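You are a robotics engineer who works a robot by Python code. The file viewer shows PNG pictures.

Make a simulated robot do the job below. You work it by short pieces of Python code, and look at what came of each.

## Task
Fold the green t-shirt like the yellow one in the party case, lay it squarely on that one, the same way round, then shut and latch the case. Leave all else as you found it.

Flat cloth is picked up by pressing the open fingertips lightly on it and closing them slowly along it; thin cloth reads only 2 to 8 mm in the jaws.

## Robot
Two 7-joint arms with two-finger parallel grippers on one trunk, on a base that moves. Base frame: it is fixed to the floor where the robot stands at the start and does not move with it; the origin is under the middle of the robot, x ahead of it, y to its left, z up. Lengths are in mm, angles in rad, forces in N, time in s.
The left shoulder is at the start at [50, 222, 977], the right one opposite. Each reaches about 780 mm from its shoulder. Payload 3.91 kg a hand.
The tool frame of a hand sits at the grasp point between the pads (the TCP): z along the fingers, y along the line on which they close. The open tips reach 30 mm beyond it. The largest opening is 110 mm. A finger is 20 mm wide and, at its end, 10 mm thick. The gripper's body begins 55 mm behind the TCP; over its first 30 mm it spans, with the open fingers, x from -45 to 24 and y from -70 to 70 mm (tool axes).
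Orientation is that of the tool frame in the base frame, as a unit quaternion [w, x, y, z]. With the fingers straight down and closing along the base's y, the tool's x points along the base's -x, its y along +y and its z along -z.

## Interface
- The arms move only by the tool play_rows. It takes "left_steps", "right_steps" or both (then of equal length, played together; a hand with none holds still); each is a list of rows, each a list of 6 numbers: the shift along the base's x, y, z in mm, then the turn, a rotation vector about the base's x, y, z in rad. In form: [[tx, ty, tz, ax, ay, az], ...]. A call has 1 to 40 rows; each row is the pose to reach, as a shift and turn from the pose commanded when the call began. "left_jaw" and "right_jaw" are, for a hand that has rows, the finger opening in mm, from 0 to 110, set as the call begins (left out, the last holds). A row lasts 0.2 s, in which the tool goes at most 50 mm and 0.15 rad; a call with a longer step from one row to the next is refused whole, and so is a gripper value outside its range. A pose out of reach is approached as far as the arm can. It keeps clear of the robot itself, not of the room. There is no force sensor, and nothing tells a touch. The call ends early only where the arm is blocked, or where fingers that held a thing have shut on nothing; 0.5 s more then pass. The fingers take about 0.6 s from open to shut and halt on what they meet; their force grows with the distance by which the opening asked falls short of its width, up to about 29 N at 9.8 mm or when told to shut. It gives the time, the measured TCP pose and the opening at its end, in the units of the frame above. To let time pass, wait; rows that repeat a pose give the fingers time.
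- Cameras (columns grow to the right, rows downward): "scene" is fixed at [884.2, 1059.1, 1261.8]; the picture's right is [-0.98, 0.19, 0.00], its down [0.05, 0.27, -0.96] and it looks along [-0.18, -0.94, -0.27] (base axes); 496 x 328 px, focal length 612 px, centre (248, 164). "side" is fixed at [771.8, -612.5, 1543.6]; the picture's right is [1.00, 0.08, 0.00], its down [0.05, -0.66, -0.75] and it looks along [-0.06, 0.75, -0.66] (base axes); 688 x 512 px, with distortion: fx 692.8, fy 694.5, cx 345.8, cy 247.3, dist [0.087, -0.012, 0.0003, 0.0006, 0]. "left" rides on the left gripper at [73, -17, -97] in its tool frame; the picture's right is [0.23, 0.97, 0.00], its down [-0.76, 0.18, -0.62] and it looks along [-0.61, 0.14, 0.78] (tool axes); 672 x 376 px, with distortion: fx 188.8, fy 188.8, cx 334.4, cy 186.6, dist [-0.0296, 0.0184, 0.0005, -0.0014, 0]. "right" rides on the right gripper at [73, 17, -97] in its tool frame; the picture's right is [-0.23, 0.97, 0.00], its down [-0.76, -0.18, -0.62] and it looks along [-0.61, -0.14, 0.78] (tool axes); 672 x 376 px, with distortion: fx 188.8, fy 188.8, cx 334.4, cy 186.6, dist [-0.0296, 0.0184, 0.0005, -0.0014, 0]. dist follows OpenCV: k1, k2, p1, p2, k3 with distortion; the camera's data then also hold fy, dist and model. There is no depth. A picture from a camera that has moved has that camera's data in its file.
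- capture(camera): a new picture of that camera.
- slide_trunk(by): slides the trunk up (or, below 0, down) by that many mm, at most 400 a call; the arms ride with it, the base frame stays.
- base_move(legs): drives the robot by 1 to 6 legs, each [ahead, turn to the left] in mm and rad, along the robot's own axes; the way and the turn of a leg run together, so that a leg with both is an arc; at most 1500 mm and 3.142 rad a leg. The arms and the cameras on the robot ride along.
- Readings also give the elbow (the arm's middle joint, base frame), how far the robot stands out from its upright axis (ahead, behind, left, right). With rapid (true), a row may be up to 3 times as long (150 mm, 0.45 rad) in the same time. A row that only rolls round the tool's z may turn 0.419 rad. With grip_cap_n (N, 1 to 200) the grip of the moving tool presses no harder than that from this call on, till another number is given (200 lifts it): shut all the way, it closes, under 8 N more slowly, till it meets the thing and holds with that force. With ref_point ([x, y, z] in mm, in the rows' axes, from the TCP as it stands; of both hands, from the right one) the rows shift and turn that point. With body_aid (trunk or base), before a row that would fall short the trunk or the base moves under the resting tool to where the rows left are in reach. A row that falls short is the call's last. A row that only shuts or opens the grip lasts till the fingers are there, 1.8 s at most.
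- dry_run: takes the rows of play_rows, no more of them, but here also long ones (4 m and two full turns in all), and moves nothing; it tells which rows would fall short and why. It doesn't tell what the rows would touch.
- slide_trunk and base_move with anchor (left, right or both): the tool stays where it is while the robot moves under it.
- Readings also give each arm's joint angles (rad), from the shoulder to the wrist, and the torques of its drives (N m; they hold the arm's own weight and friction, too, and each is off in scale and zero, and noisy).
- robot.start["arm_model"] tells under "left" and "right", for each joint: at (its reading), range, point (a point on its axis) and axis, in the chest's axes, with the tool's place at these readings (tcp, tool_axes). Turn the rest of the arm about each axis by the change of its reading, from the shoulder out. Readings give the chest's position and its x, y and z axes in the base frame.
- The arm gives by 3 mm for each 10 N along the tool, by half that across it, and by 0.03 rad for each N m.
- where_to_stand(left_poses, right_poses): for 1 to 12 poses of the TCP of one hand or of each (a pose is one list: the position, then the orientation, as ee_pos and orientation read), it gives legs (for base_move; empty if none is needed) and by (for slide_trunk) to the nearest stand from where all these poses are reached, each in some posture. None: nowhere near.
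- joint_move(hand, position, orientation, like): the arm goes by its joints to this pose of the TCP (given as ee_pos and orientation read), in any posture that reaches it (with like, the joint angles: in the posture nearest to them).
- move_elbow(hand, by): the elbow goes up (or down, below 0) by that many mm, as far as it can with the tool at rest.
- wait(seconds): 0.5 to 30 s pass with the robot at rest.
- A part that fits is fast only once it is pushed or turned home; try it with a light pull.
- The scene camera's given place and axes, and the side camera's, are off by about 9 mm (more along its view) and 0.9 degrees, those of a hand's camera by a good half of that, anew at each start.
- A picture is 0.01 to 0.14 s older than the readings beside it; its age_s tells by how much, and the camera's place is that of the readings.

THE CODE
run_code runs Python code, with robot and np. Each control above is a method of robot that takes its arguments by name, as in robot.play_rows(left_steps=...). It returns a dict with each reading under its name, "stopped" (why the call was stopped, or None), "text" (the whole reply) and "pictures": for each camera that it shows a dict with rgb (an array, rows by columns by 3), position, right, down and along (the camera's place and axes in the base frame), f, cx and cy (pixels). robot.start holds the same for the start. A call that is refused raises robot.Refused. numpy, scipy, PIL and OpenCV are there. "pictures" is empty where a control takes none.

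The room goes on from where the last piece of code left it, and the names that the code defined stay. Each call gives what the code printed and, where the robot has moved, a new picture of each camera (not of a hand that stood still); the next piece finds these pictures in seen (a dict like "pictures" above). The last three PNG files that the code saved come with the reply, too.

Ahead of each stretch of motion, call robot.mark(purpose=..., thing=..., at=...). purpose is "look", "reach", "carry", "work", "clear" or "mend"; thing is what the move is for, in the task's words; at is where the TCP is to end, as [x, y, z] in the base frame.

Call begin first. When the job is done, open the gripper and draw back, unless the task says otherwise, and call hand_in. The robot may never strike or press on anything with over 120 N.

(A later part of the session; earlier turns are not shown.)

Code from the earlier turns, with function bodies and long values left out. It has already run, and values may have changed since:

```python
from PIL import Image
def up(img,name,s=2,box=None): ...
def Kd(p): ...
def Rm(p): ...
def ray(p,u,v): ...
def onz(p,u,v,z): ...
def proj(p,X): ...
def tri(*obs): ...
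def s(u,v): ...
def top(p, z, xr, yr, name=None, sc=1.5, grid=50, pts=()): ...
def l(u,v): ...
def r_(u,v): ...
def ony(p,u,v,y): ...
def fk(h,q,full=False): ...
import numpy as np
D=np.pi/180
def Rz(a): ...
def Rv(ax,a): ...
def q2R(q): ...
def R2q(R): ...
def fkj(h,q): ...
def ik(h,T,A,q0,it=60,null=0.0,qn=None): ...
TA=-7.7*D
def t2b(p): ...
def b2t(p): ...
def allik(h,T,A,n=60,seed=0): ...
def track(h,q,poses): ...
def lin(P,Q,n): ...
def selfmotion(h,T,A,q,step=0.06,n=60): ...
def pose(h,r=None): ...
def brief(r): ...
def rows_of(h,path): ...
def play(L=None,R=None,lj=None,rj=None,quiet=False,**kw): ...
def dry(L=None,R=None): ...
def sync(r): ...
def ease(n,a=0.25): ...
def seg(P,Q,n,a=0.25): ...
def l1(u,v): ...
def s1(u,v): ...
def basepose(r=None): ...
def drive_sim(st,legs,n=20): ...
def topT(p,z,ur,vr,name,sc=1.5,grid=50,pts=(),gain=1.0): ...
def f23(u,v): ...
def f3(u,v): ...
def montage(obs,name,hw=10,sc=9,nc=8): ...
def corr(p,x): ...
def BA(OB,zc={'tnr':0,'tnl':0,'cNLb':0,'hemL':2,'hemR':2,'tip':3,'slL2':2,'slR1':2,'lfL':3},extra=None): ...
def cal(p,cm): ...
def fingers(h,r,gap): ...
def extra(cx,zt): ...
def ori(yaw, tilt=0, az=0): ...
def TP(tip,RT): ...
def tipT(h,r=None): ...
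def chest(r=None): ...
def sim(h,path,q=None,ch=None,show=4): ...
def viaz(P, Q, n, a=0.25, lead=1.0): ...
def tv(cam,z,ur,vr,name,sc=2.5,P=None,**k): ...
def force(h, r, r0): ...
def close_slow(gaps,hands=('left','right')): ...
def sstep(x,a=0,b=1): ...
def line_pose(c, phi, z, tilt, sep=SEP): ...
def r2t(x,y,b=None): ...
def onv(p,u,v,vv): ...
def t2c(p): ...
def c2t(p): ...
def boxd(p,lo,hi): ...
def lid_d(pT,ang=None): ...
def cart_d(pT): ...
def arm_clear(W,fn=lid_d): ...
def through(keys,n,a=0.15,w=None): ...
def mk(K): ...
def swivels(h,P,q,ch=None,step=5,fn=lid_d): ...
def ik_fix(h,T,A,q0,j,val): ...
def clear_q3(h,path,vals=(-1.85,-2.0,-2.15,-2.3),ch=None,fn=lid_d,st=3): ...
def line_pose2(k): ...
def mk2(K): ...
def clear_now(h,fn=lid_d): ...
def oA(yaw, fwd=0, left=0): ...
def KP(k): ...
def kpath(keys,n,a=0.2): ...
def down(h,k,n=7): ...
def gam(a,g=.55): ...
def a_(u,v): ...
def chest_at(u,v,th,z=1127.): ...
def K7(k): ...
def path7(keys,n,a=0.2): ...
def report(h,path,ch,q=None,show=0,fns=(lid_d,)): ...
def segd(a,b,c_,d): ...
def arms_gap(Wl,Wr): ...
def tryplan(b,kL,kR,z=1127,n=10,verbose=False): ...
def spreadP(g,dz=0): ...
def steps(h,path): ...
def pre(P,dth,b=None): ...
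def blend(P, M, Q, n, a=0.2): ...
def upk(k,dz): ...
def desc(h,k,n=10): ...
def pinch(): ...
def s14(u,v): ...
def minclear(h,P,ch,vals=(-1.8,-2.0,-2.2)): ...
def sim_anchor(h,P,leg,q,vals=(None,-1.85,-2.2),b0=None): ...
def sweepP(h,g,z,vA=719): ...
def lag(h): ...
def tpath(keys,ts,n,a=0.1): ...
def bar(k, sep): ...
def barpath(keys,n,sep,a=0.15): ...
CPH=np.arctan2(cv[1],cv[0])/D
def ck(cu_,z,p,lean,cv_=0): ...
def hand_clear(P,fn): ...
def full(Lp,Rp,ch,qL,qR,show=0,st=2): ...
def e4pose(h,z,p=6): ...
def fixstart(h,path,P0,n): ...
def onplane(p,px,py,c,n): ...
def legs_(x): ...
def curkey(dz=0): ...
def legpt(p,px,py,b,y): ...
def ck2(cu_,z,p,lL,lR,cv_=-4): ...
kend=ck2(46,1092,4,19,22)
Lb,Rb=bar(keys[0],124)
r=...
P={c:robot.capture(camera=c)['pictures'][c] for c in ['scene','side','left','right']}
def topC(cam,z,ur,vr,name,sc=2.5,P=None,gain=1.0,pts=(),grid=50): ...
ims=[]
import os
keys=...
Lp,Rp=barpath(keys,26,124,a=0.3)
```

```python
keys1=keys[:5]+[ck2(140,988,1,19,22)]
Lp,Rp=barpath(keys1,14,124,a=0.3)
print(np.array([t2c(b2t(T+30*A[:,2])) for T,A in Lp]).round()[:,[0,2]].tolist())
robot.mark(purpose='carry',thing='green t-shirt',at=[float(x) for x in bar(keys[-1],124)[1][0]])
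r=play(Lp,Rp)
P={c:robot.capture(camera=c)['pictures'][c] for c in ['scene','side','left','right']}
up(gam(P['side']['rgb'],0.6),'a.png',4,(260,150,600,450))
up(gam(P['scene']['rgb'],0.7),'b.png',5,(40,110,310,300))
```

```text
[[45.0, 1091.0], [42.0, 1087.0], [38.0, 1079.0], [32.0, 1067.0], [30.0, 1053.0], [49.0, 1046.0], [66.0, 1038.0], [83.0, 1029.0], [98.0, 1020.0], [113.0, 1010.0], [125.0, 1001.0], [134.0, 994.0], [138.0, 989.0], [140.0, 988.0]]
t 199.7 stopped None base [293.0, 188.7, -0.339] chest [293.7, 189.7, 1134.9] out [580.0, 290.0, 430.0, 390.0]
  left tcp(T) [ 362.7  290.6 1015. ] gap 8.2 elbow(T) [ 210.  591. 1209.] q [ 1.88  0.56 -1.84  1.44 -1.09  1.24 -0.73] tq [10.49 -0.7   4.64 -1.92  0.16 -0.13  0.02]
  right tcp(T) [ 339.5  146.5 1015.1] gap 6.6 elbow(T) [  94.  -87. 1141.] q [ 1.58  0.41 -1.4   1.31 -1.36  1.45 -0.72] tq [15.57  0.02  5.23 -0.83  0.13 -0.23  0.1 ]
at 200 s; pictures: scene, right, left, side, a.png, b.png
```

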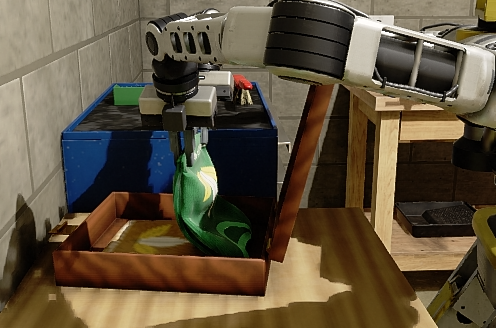

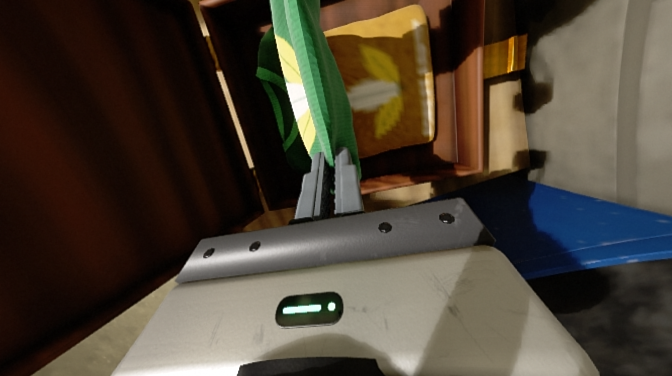

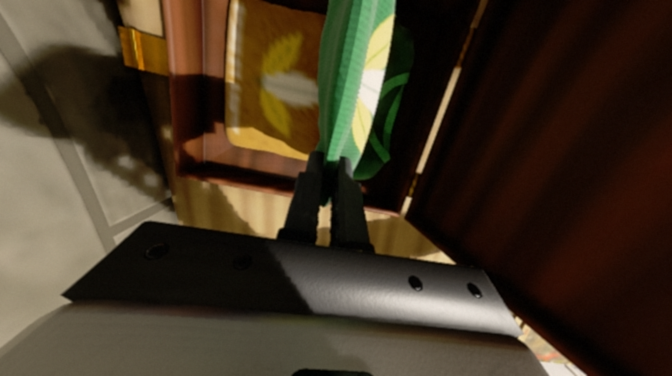

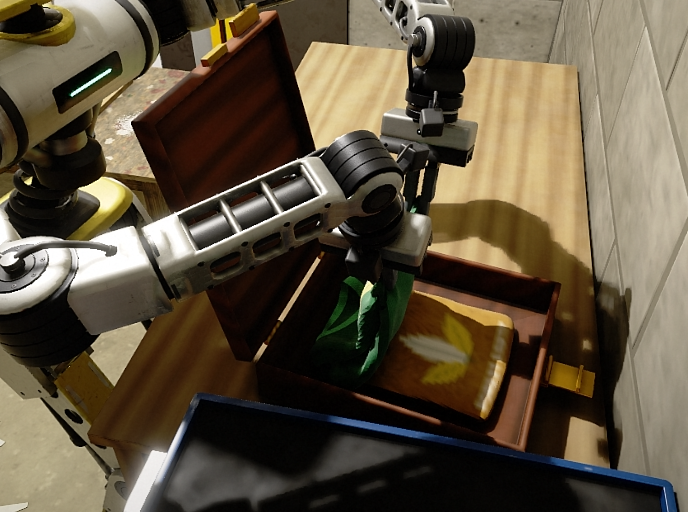

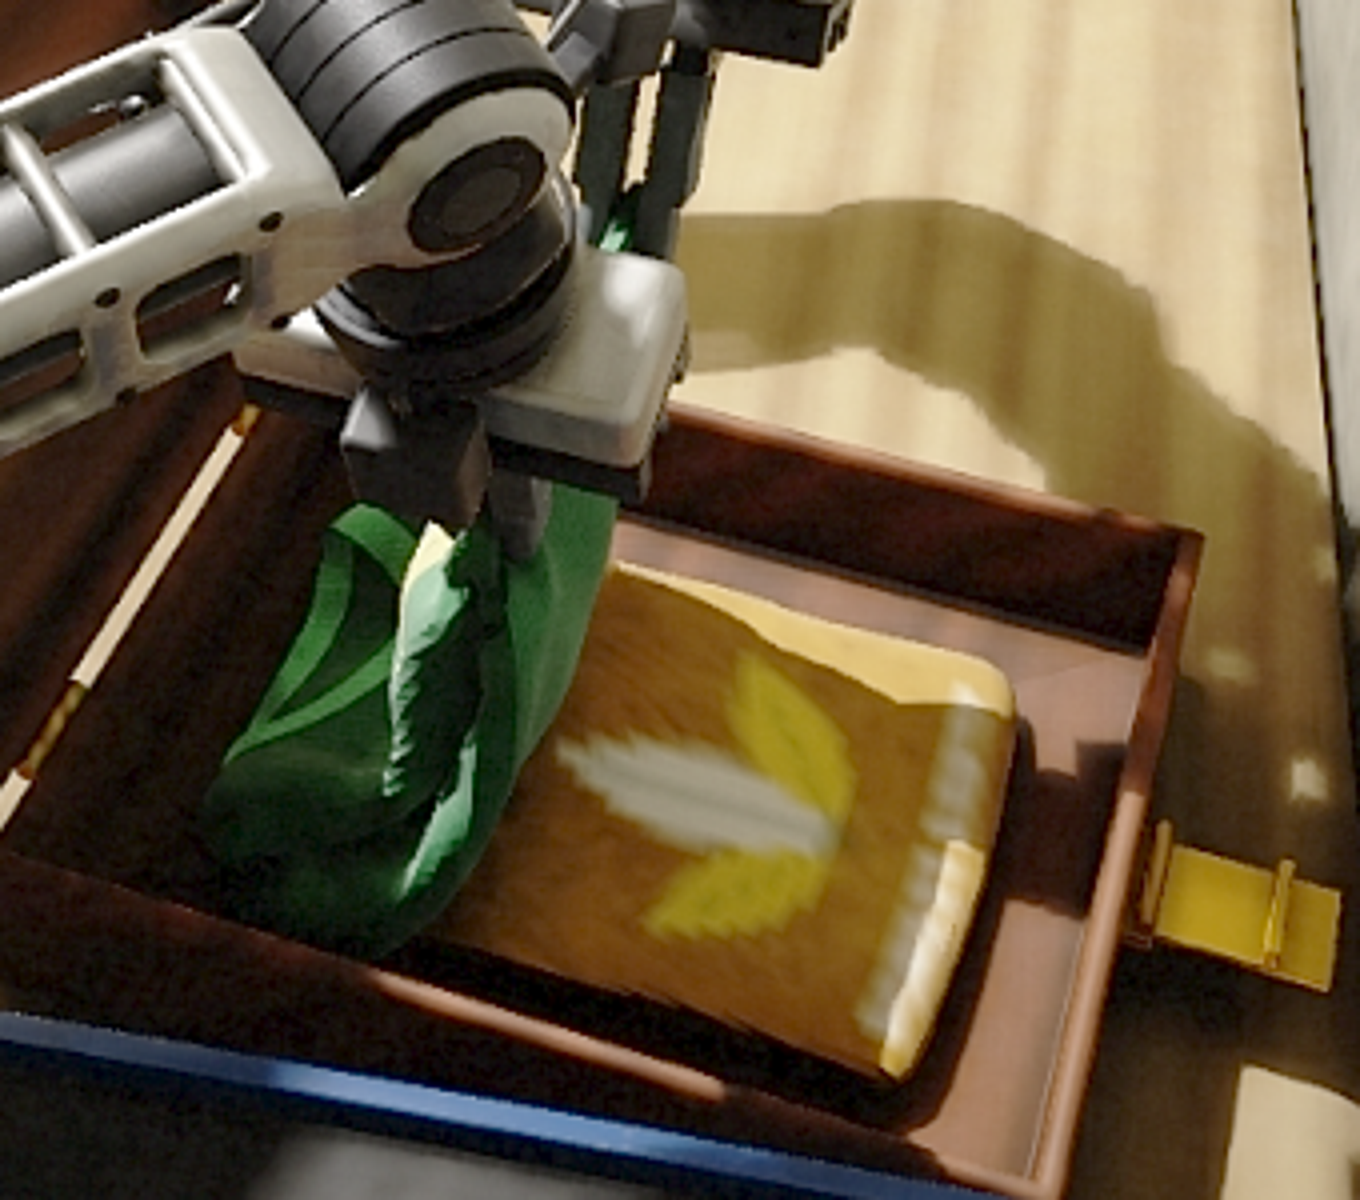

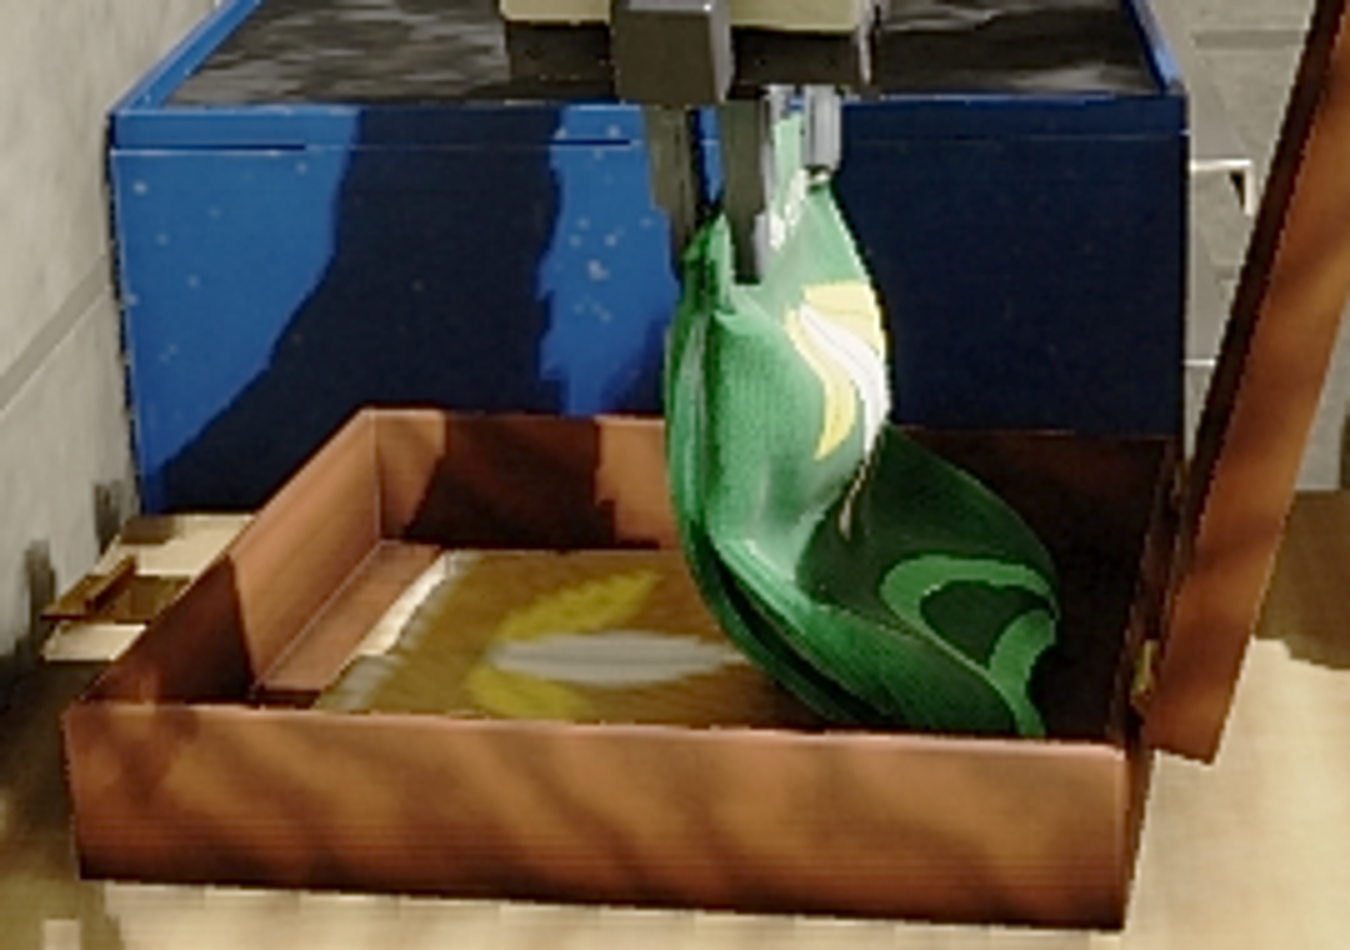

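```python
def tops(P,z,name,ur=(-10,350),vr=(-150,150),sc=1.8,cams=('left','right','side'),gain=1.7):
    ims=[]
    for cam in cams:
        topC(cam,z,ur,vr,'/tmp/t_.png',sc,P=P,gain=gain);ims.append(np.array(Image.open('/tmp/t_.png').convert('RGB')))
    os.remove('/tmp/t_.png');Image.fromarray(np.hstack(ims)).save(name)
tops(P,828,'c.png')
```

```text
at 200 s; pictures: c.png
```

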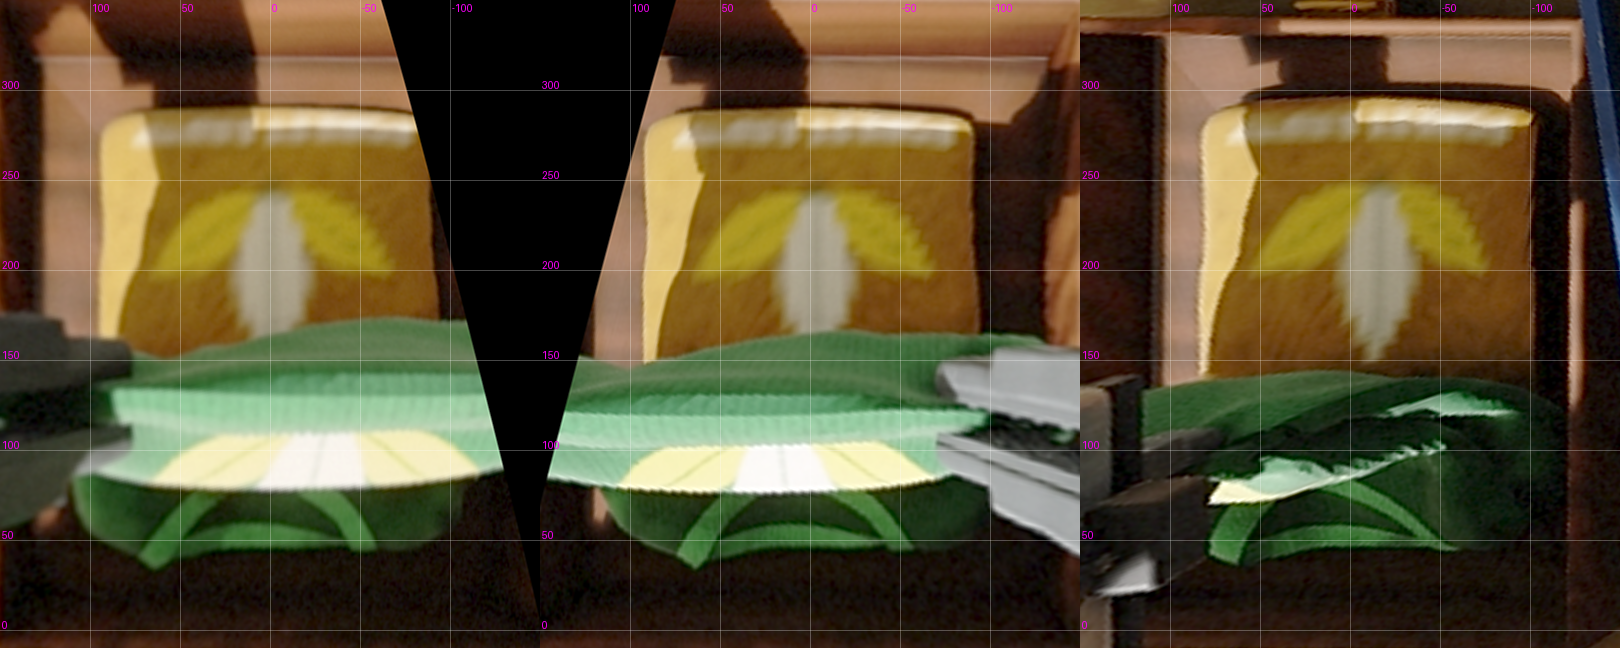

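```python
keys2=[keys1[-1],ck2(170,960,4,19,22),ck2(224,899,10,19,22),ck2(256,856,15,19,22),ck2(266,841,16,19,22)]
Lp,Rp=barpath(keys2,14,124,a=0.35)
print(steps('left',Lp),steps('right',Rp))
r=play(Lp,Rp);print(lag('left'),lag('right'),clear_now('left'),clear_now('right'),clear_now('right',cart_d))
P={c:robot.capture(camera=c)['pictures'][c] for c in ['scene','side','left','right']}
up(gam(P['scene']['rgb'],0.7),'b.png',5,(40,130,310,300))
tops(P,835,'c.png')
```

```text
(np.float64(21.0), np.float64(0.034)) (np.float64(21.0), np.float64(0.034))
t 203.3 stopped None base [293.0, 188.8, -0.339] chest [292.4, 190.2, 1134.8] out [680.0, 290.0, 370.0, 310.0]
  left tcp(T) [479.1 271.2 870.8] gap 8.2 elbow(T) [ 231.  523. 1118.] q [ 1.53  0.33 -1.88  0.93 -1.26  0.89 -1.06] tq [ 9.72  0.04  2.58 -1.65 -0.13 -0.24 -0.05]
  right tcp(T) [455.5 128.6 871.2] gap 6.9 elbow(T) [ 121.  -10. 1073.] q [ 1.35  0.14 -1.44  0.69 -1.54  1.06 -1.2 ] tq [15.15  0.73  2.38 -0.62 -0.52 -0.56  0.03]
2.533276314346608 3.462010265375284 60 59 47
at 204 s; pictures: scene, right, left, side, b.png, c.png
```

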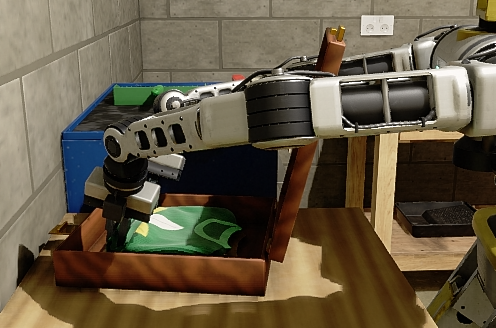

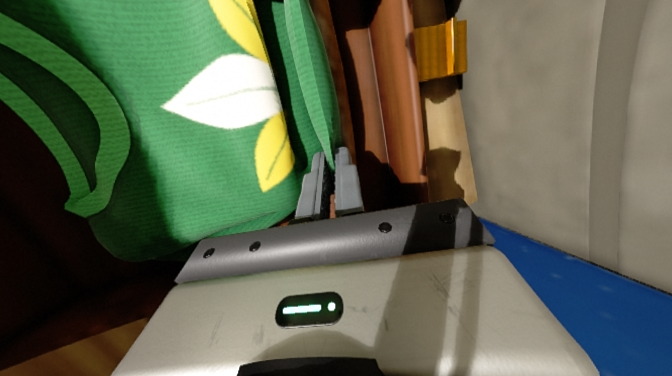

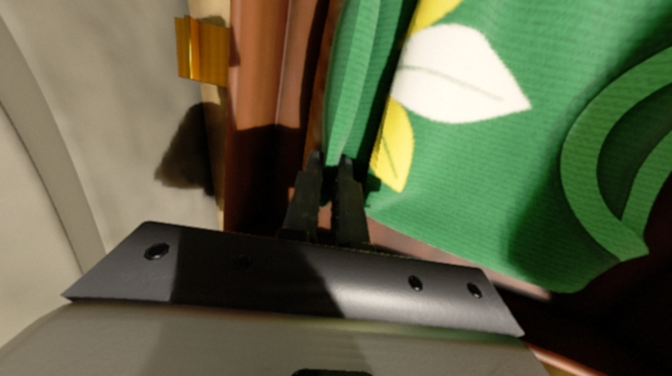

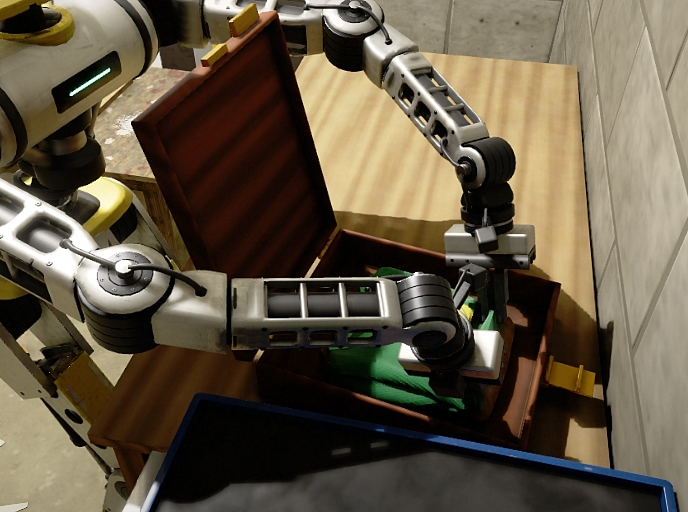

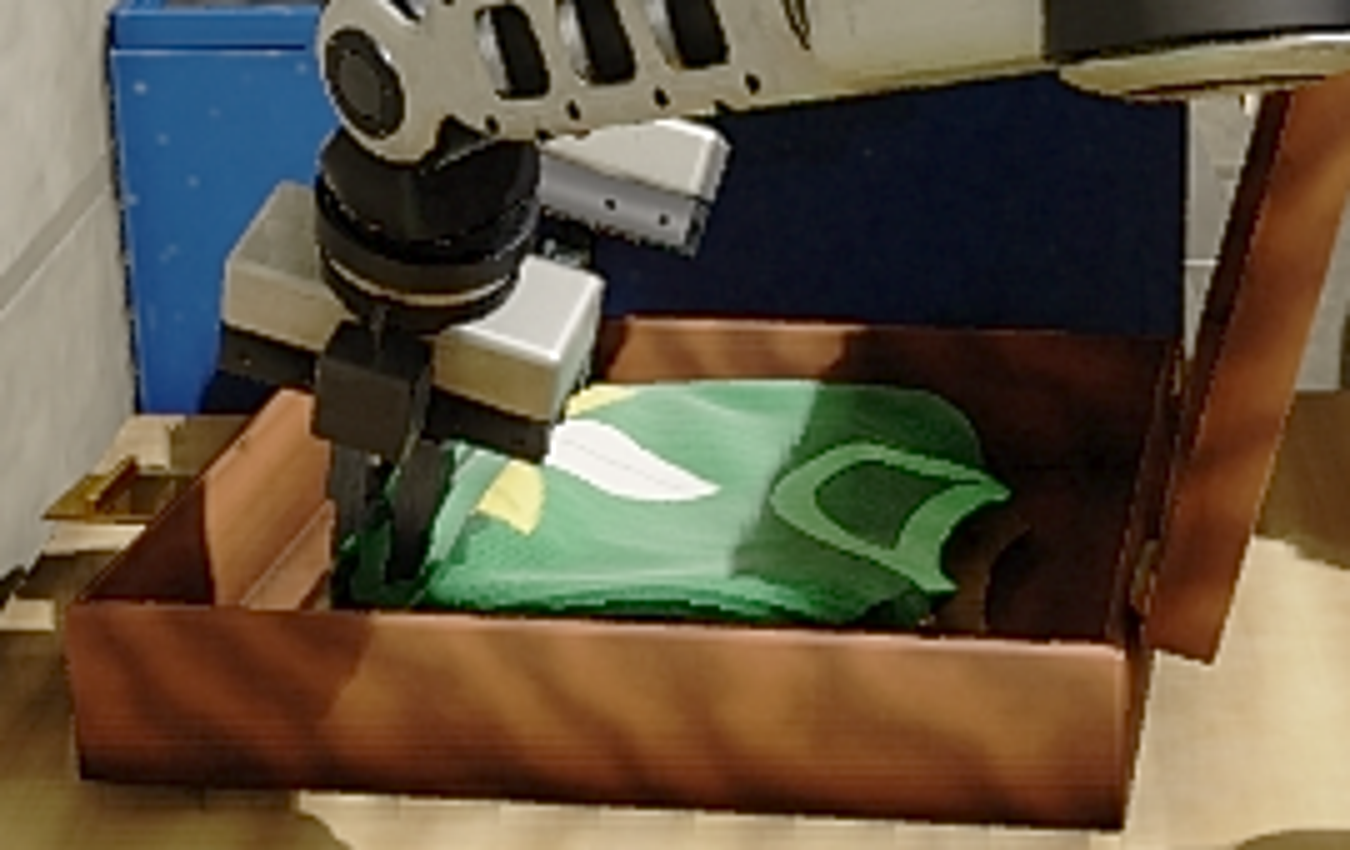

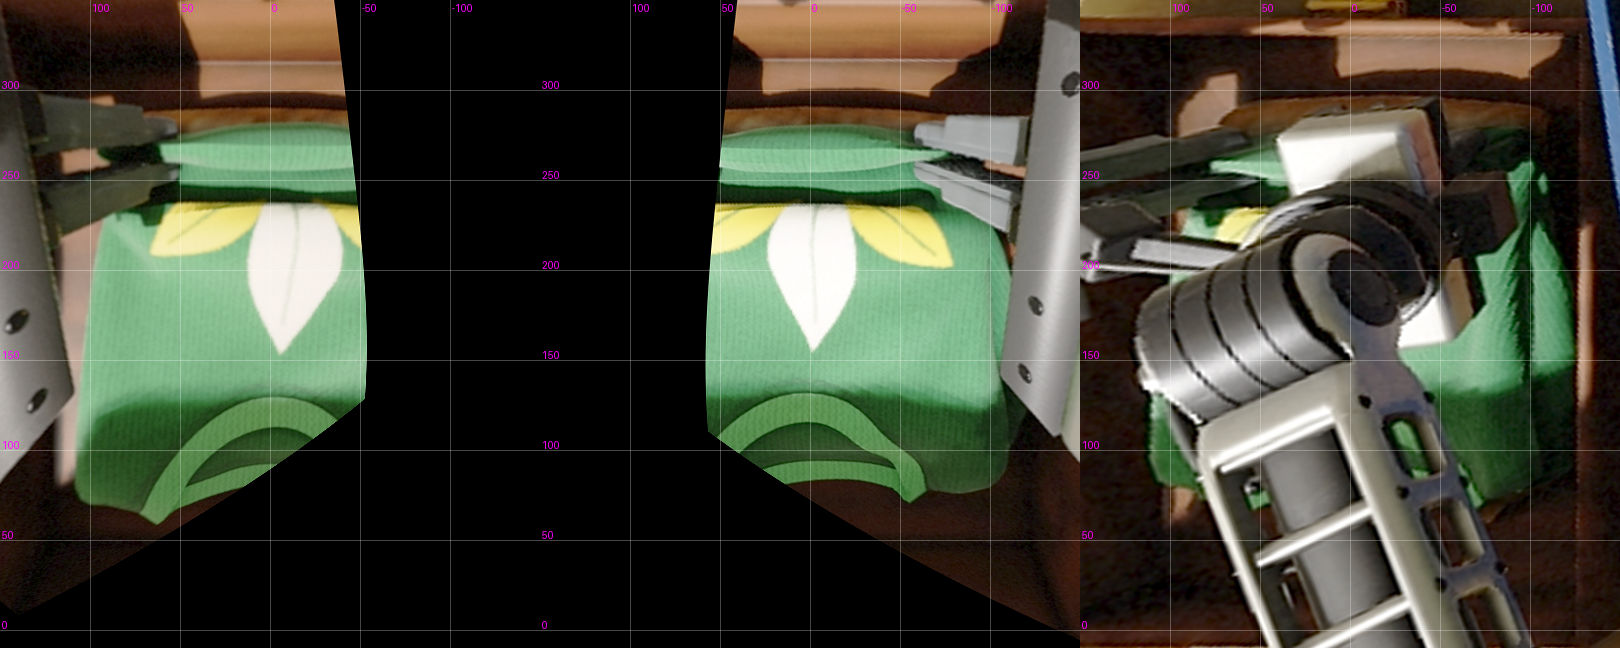

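```python
PL=P
up(np.vstack([gam(P['left']['rgb'],0.75)[:260,150:560],gam(P['right']['rgb'],0.75)[:260,120:530]]),'a.png',2.8)
up(gam(P['side']['rgb'],0.6),'b.png',5,(320,240,610,440))
print(t2c(tipT('left')),t2c(tipT('right')))
pl,pr=cal(P['left'],'left'),cal(P['right'],'right')
def triC(*obs):
    X,e=tri(*obs);return t2c(b2t(X)).round(1),e
print('leaf tip',triC((pl,529,107),(pr,162,106)))
```

```text
[265.35  57.85 843.51] [264.74 -65.73 844.49]
leaf tip (array([160.5,  -3.3, 844.2]), [0.4, 0.4])
at 204 s; pictures: a.png, b.png
```

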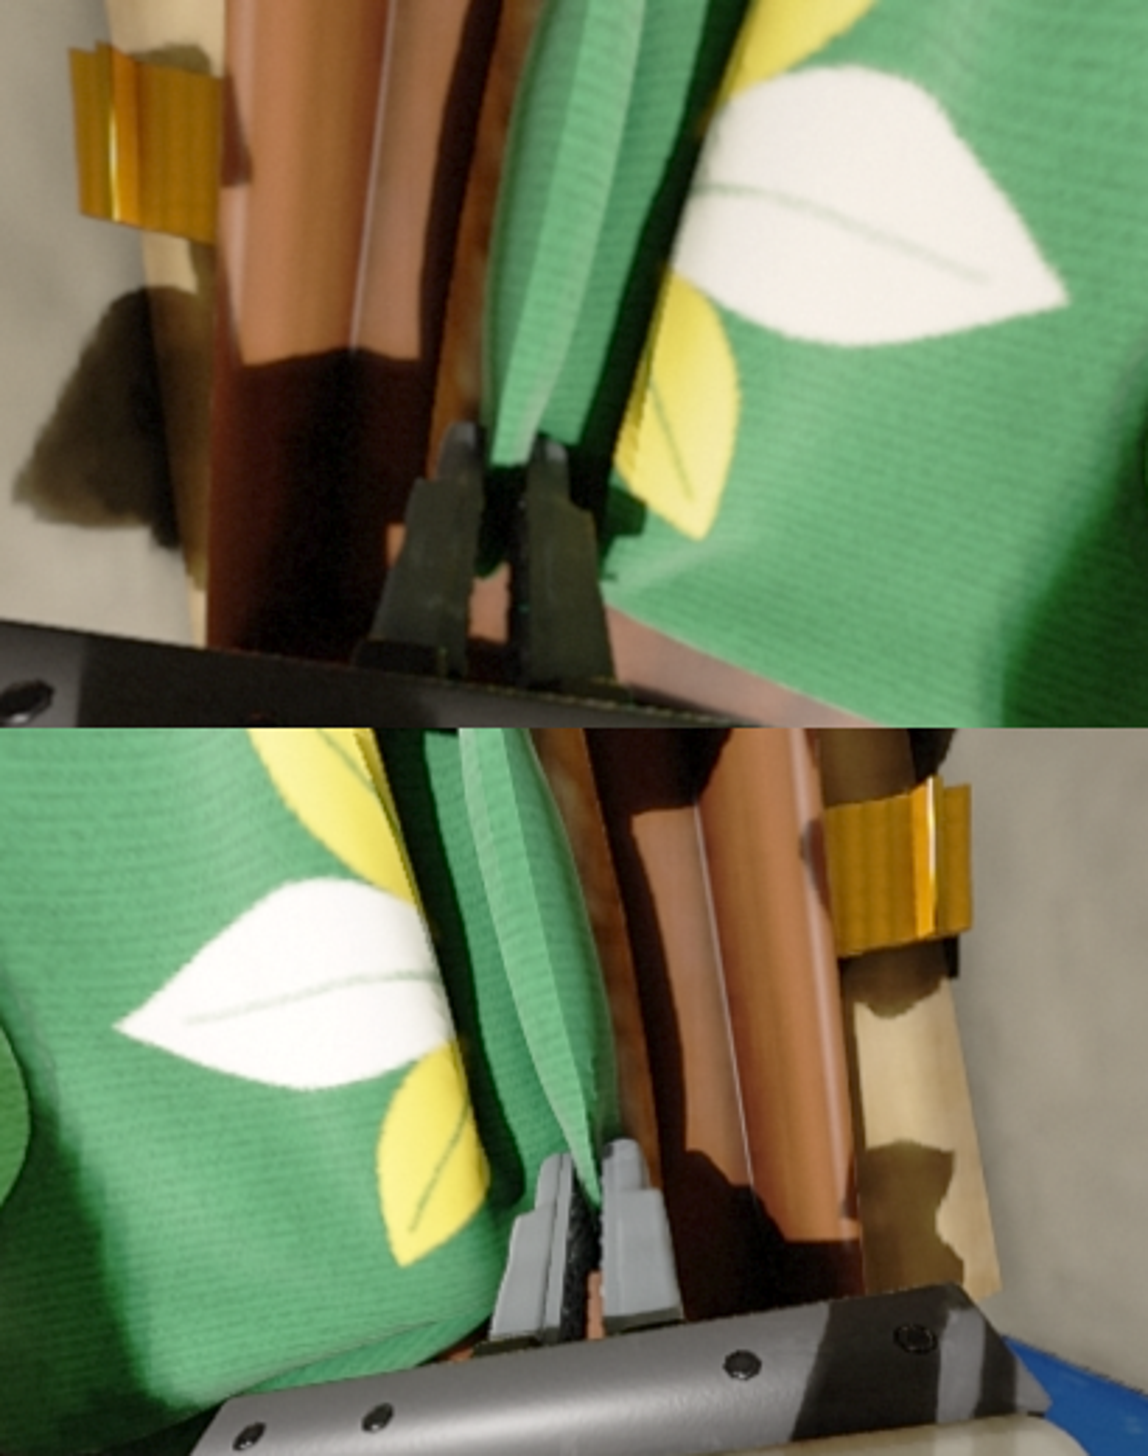

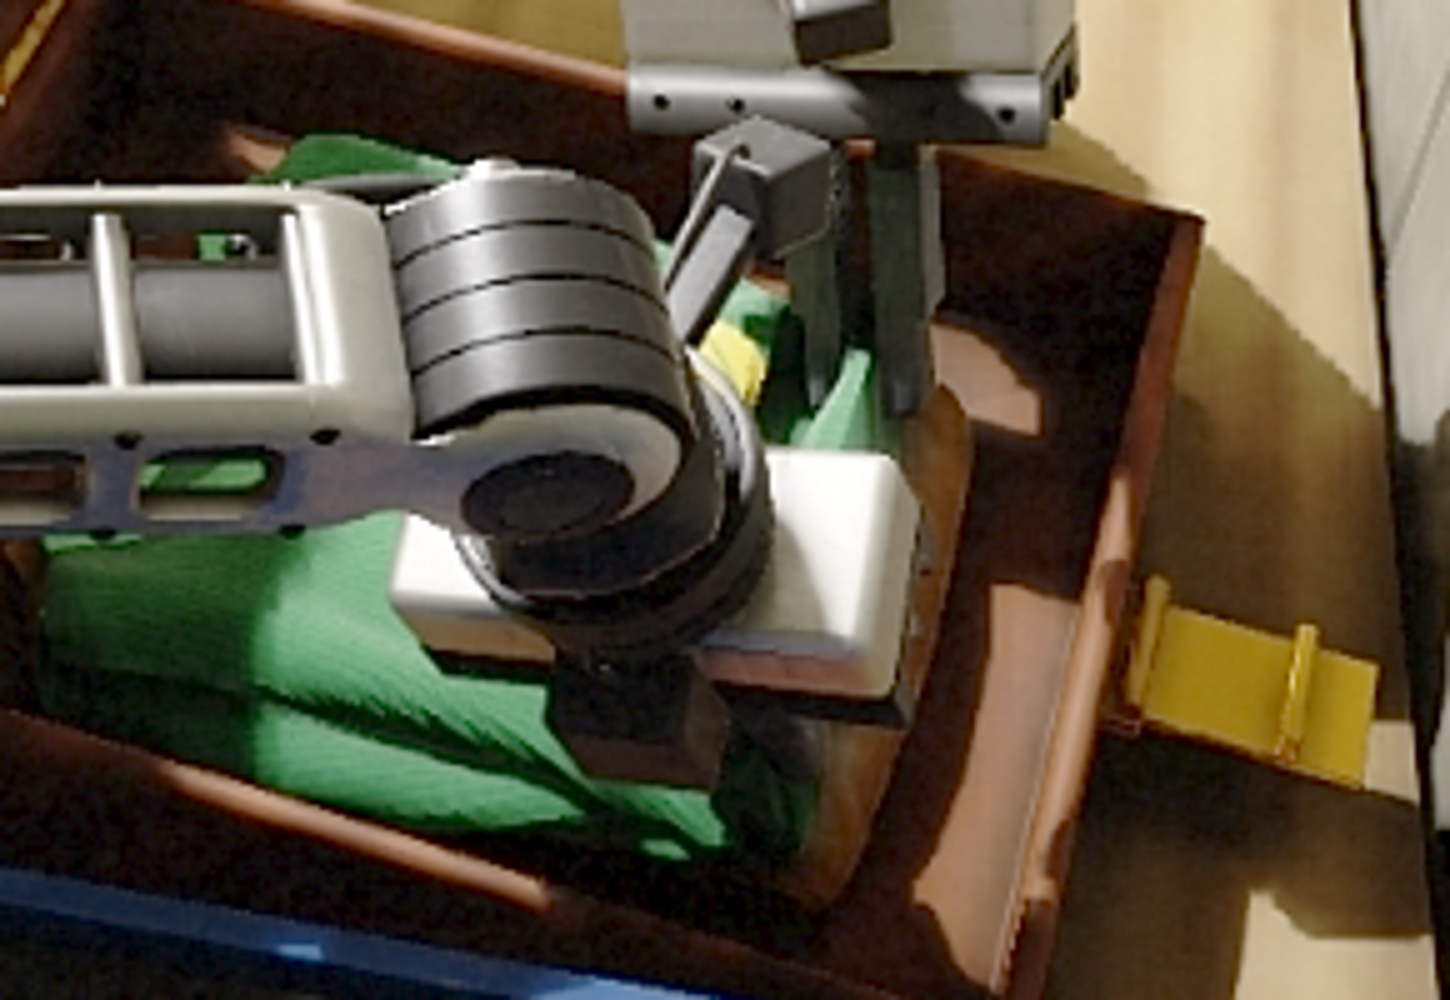

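```python
keys3=[keys2[-1],ck2(250,862,14,19,22),ck2(216,905,9,19,22),ck2(165,962,3,19,22),ck2(118,1003,-1,19,22)]
Lp,Rp=barpath(keys3,12,124,a=0.35)
print(steps('left',Lp),steps('right',Rp))
robot.mark(purpose='mend',thing='green t-shirt',at=[float(x) for x in Rp[-1][0]])
r=play(Lp,Rp);print(lag('left'),lag('right'))
P={c:robot.capture(camera=c)['pictures'][c] for c in ['scene','side','left','right']}
up(gam(P['scene']['rgb'],0.7),'b.png',5,(40,110,310,300))
tops(P,830,'c.png')
```

```text
(np.float64(27.6), np.float64(0.045)) (np.float64(27.6), np.float64(0.045))
t 206.6 stopped None base [293.0, 188.7, -0.339] chest [293.9, 189.8, 1134.9] out [560.0, 290.0, 440.0, 400.0]
  left tcp(T) [ 342.3  293.8 1031. ] gap 7.9 elbow(T) [ 204.  601. 1218.] q [ 1.92  0.59 -1.83  1.51 -1.06  1.27 -0.67] tq [10.02 -0.96  4.83 -2.    0.26 -0.07 -0.01]
  right tcp(T) [ 318.9  150.3 1031. ] gap 6.6 elbow(T) [  88.  -94. 1146.] q [ 1.59  0.44 -1.37  1.39 -1.34  1.5  -0.66] tq [15.61 -0.26  5.31 -0.62  0.19 -0.22  0.14]
-0.36123705621594127 0.18872080075539088
at 208 s; pictures: scene, right, left, side, b.png, c.png
```

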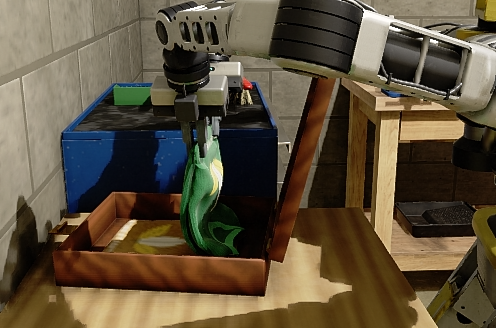

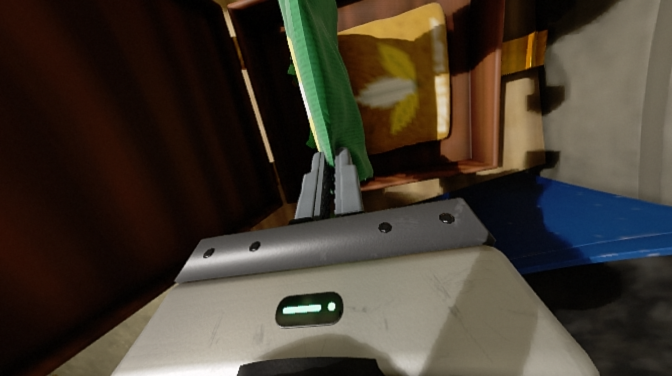

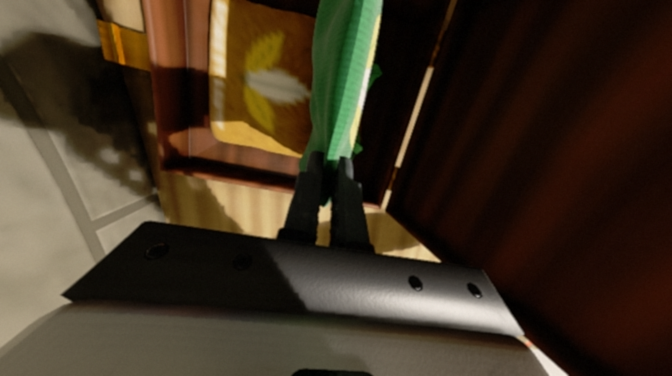

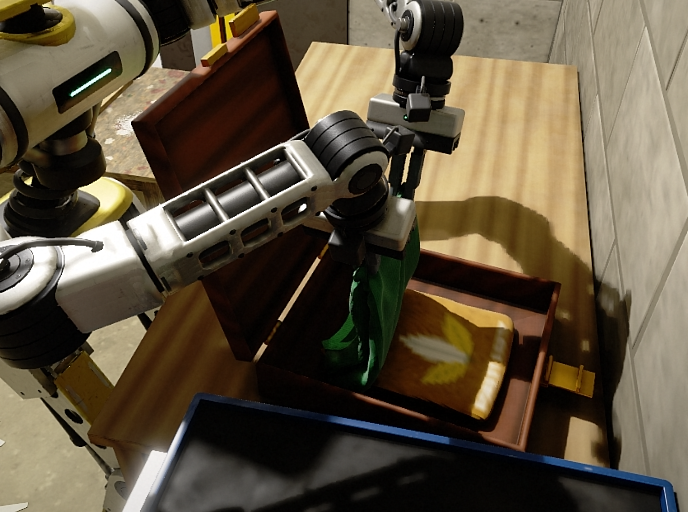

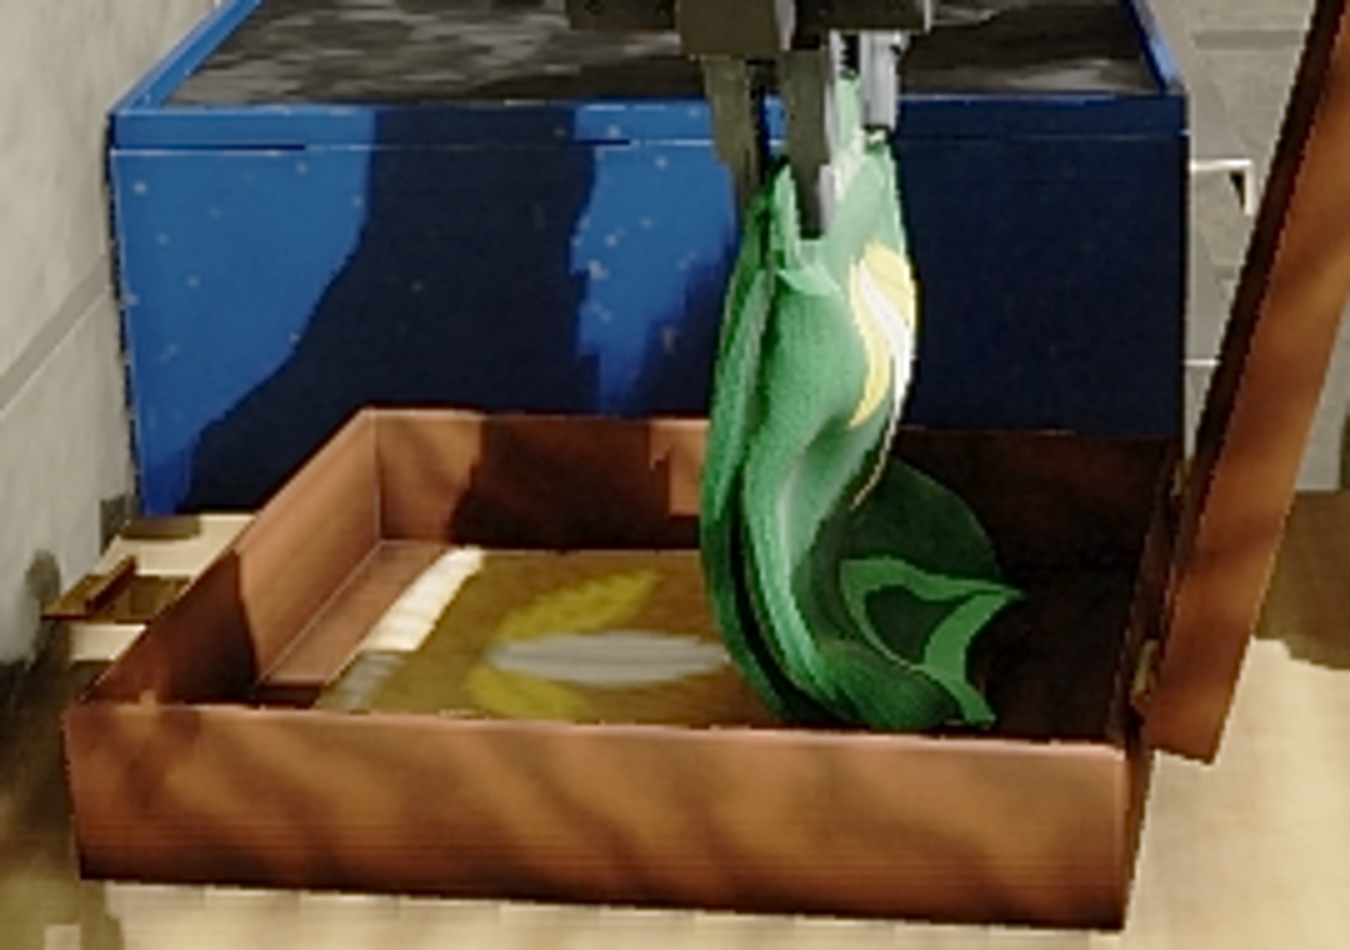

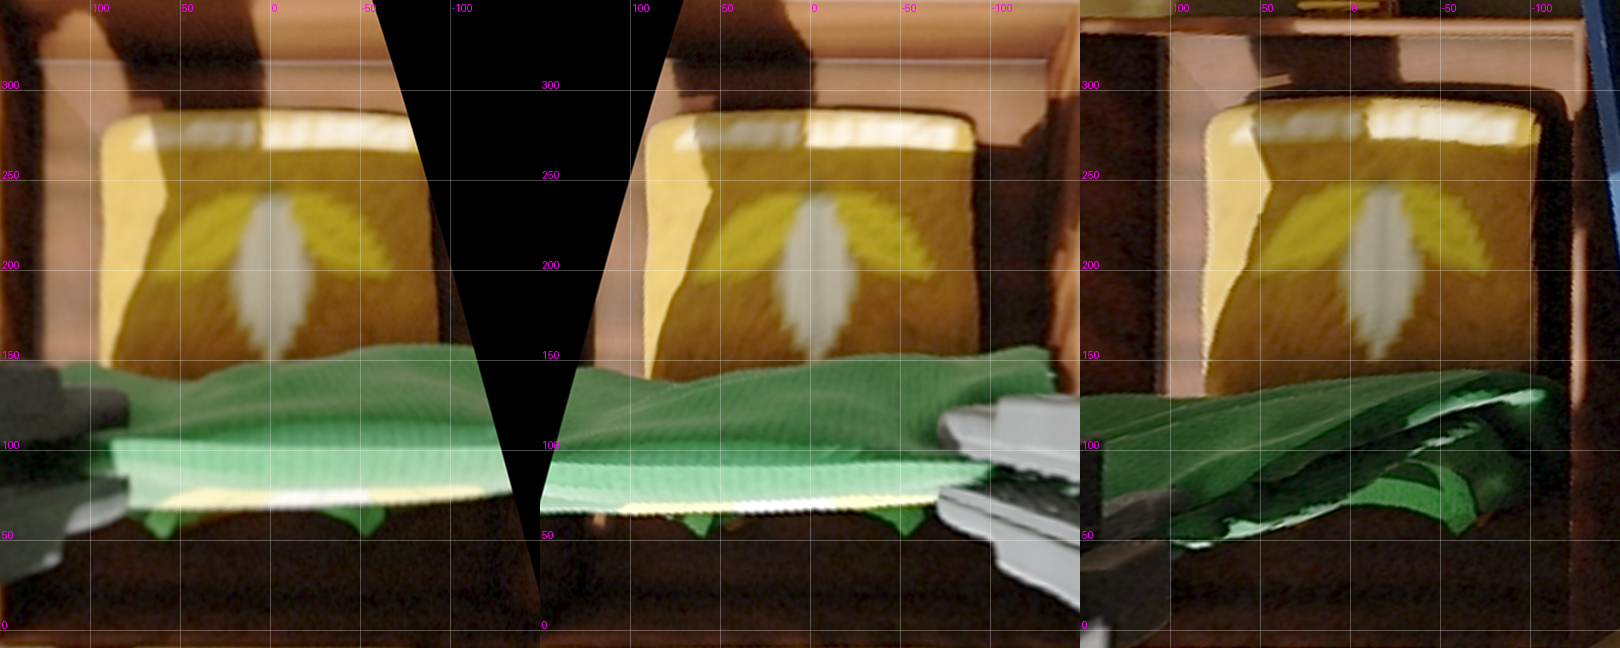

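```python
keys4=[keys3[-1],ck2(156,966,1,19,22),ck2(201,913,5,19,22),ck2(230,869,8,19,22),ck2(243,847,9,19,22)]
Lp,Rp=barpath(keys4,13,124,a=0.35)
print(steps('left',Lp),steps('right',Rp));full(Lp,Rp,chest(),None,None)
robot.mark(purpose='carry',thing='green t-shirt',at=[float(x) for x in Rp[-1][0]])
r=play(Lp,Rp);print(lag('left'),lag('right'))
P={c:robot.capture(camera=c)['pictures'][c] for c in ['scene','side','left','right']}
up(gam(P['scene']['rgb'],0.7),'b.png',5,(40,130,310,300))
tops(P,840,'c.png')
```

```text
(np.float64(23.2), np.float64(0.025)) (np.float64(23.2), np.float64(0.025))
 L lid [101, 98, 90, 81, 71, 63, 60]
 R lid [102, 102, 101, 95, 83, 68, 60]
 R cart 51 hands lid 101 gap 144
  q [ 1.55  0.34 -1.88  0.93 -1.19  1.   -1.06] [ 1.91  0.59 -1.83  1.5  -1.06  1.27 -0.68]
  q [ 1.37  0.14 -1.44  0.69 -1.5   1.18 -1.17] [ 1.59  0.44 -1.37  1.38 -1.34  1.49 -0.66]
t 211.5 stopped None base [293.0, 188.7, -0.339] chest [293.3, 189.9, 1135.0] out [670.0, 290.0, 370.0, 310.0]
  left tcp(T) [460.2 274.4 875.4] gap 8.2 elbow(T) [ 231.  524. 1124.] q [ 1.55  0.33 -1.88  0.93 -1.18  1.   -1.06] tq [11.36  0.42  2.91 -0.91 -0.01 -0.11  0.02]
  right tcp(T) [437.2 131.3 874.9] gap 6.6 elbow(T) [ 122.  -10. 1077.] q [ 1.37  0.13 -1.43  0.68 -1.49  1.18 -1.19] tq [16.87  0.4   3.17 -0.2  -0.06 -0.25  0.04]
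0.3836698119329185 0.4269395176897888
at 212 s; pictures: scene, right, left, side, b.png, c.png
```

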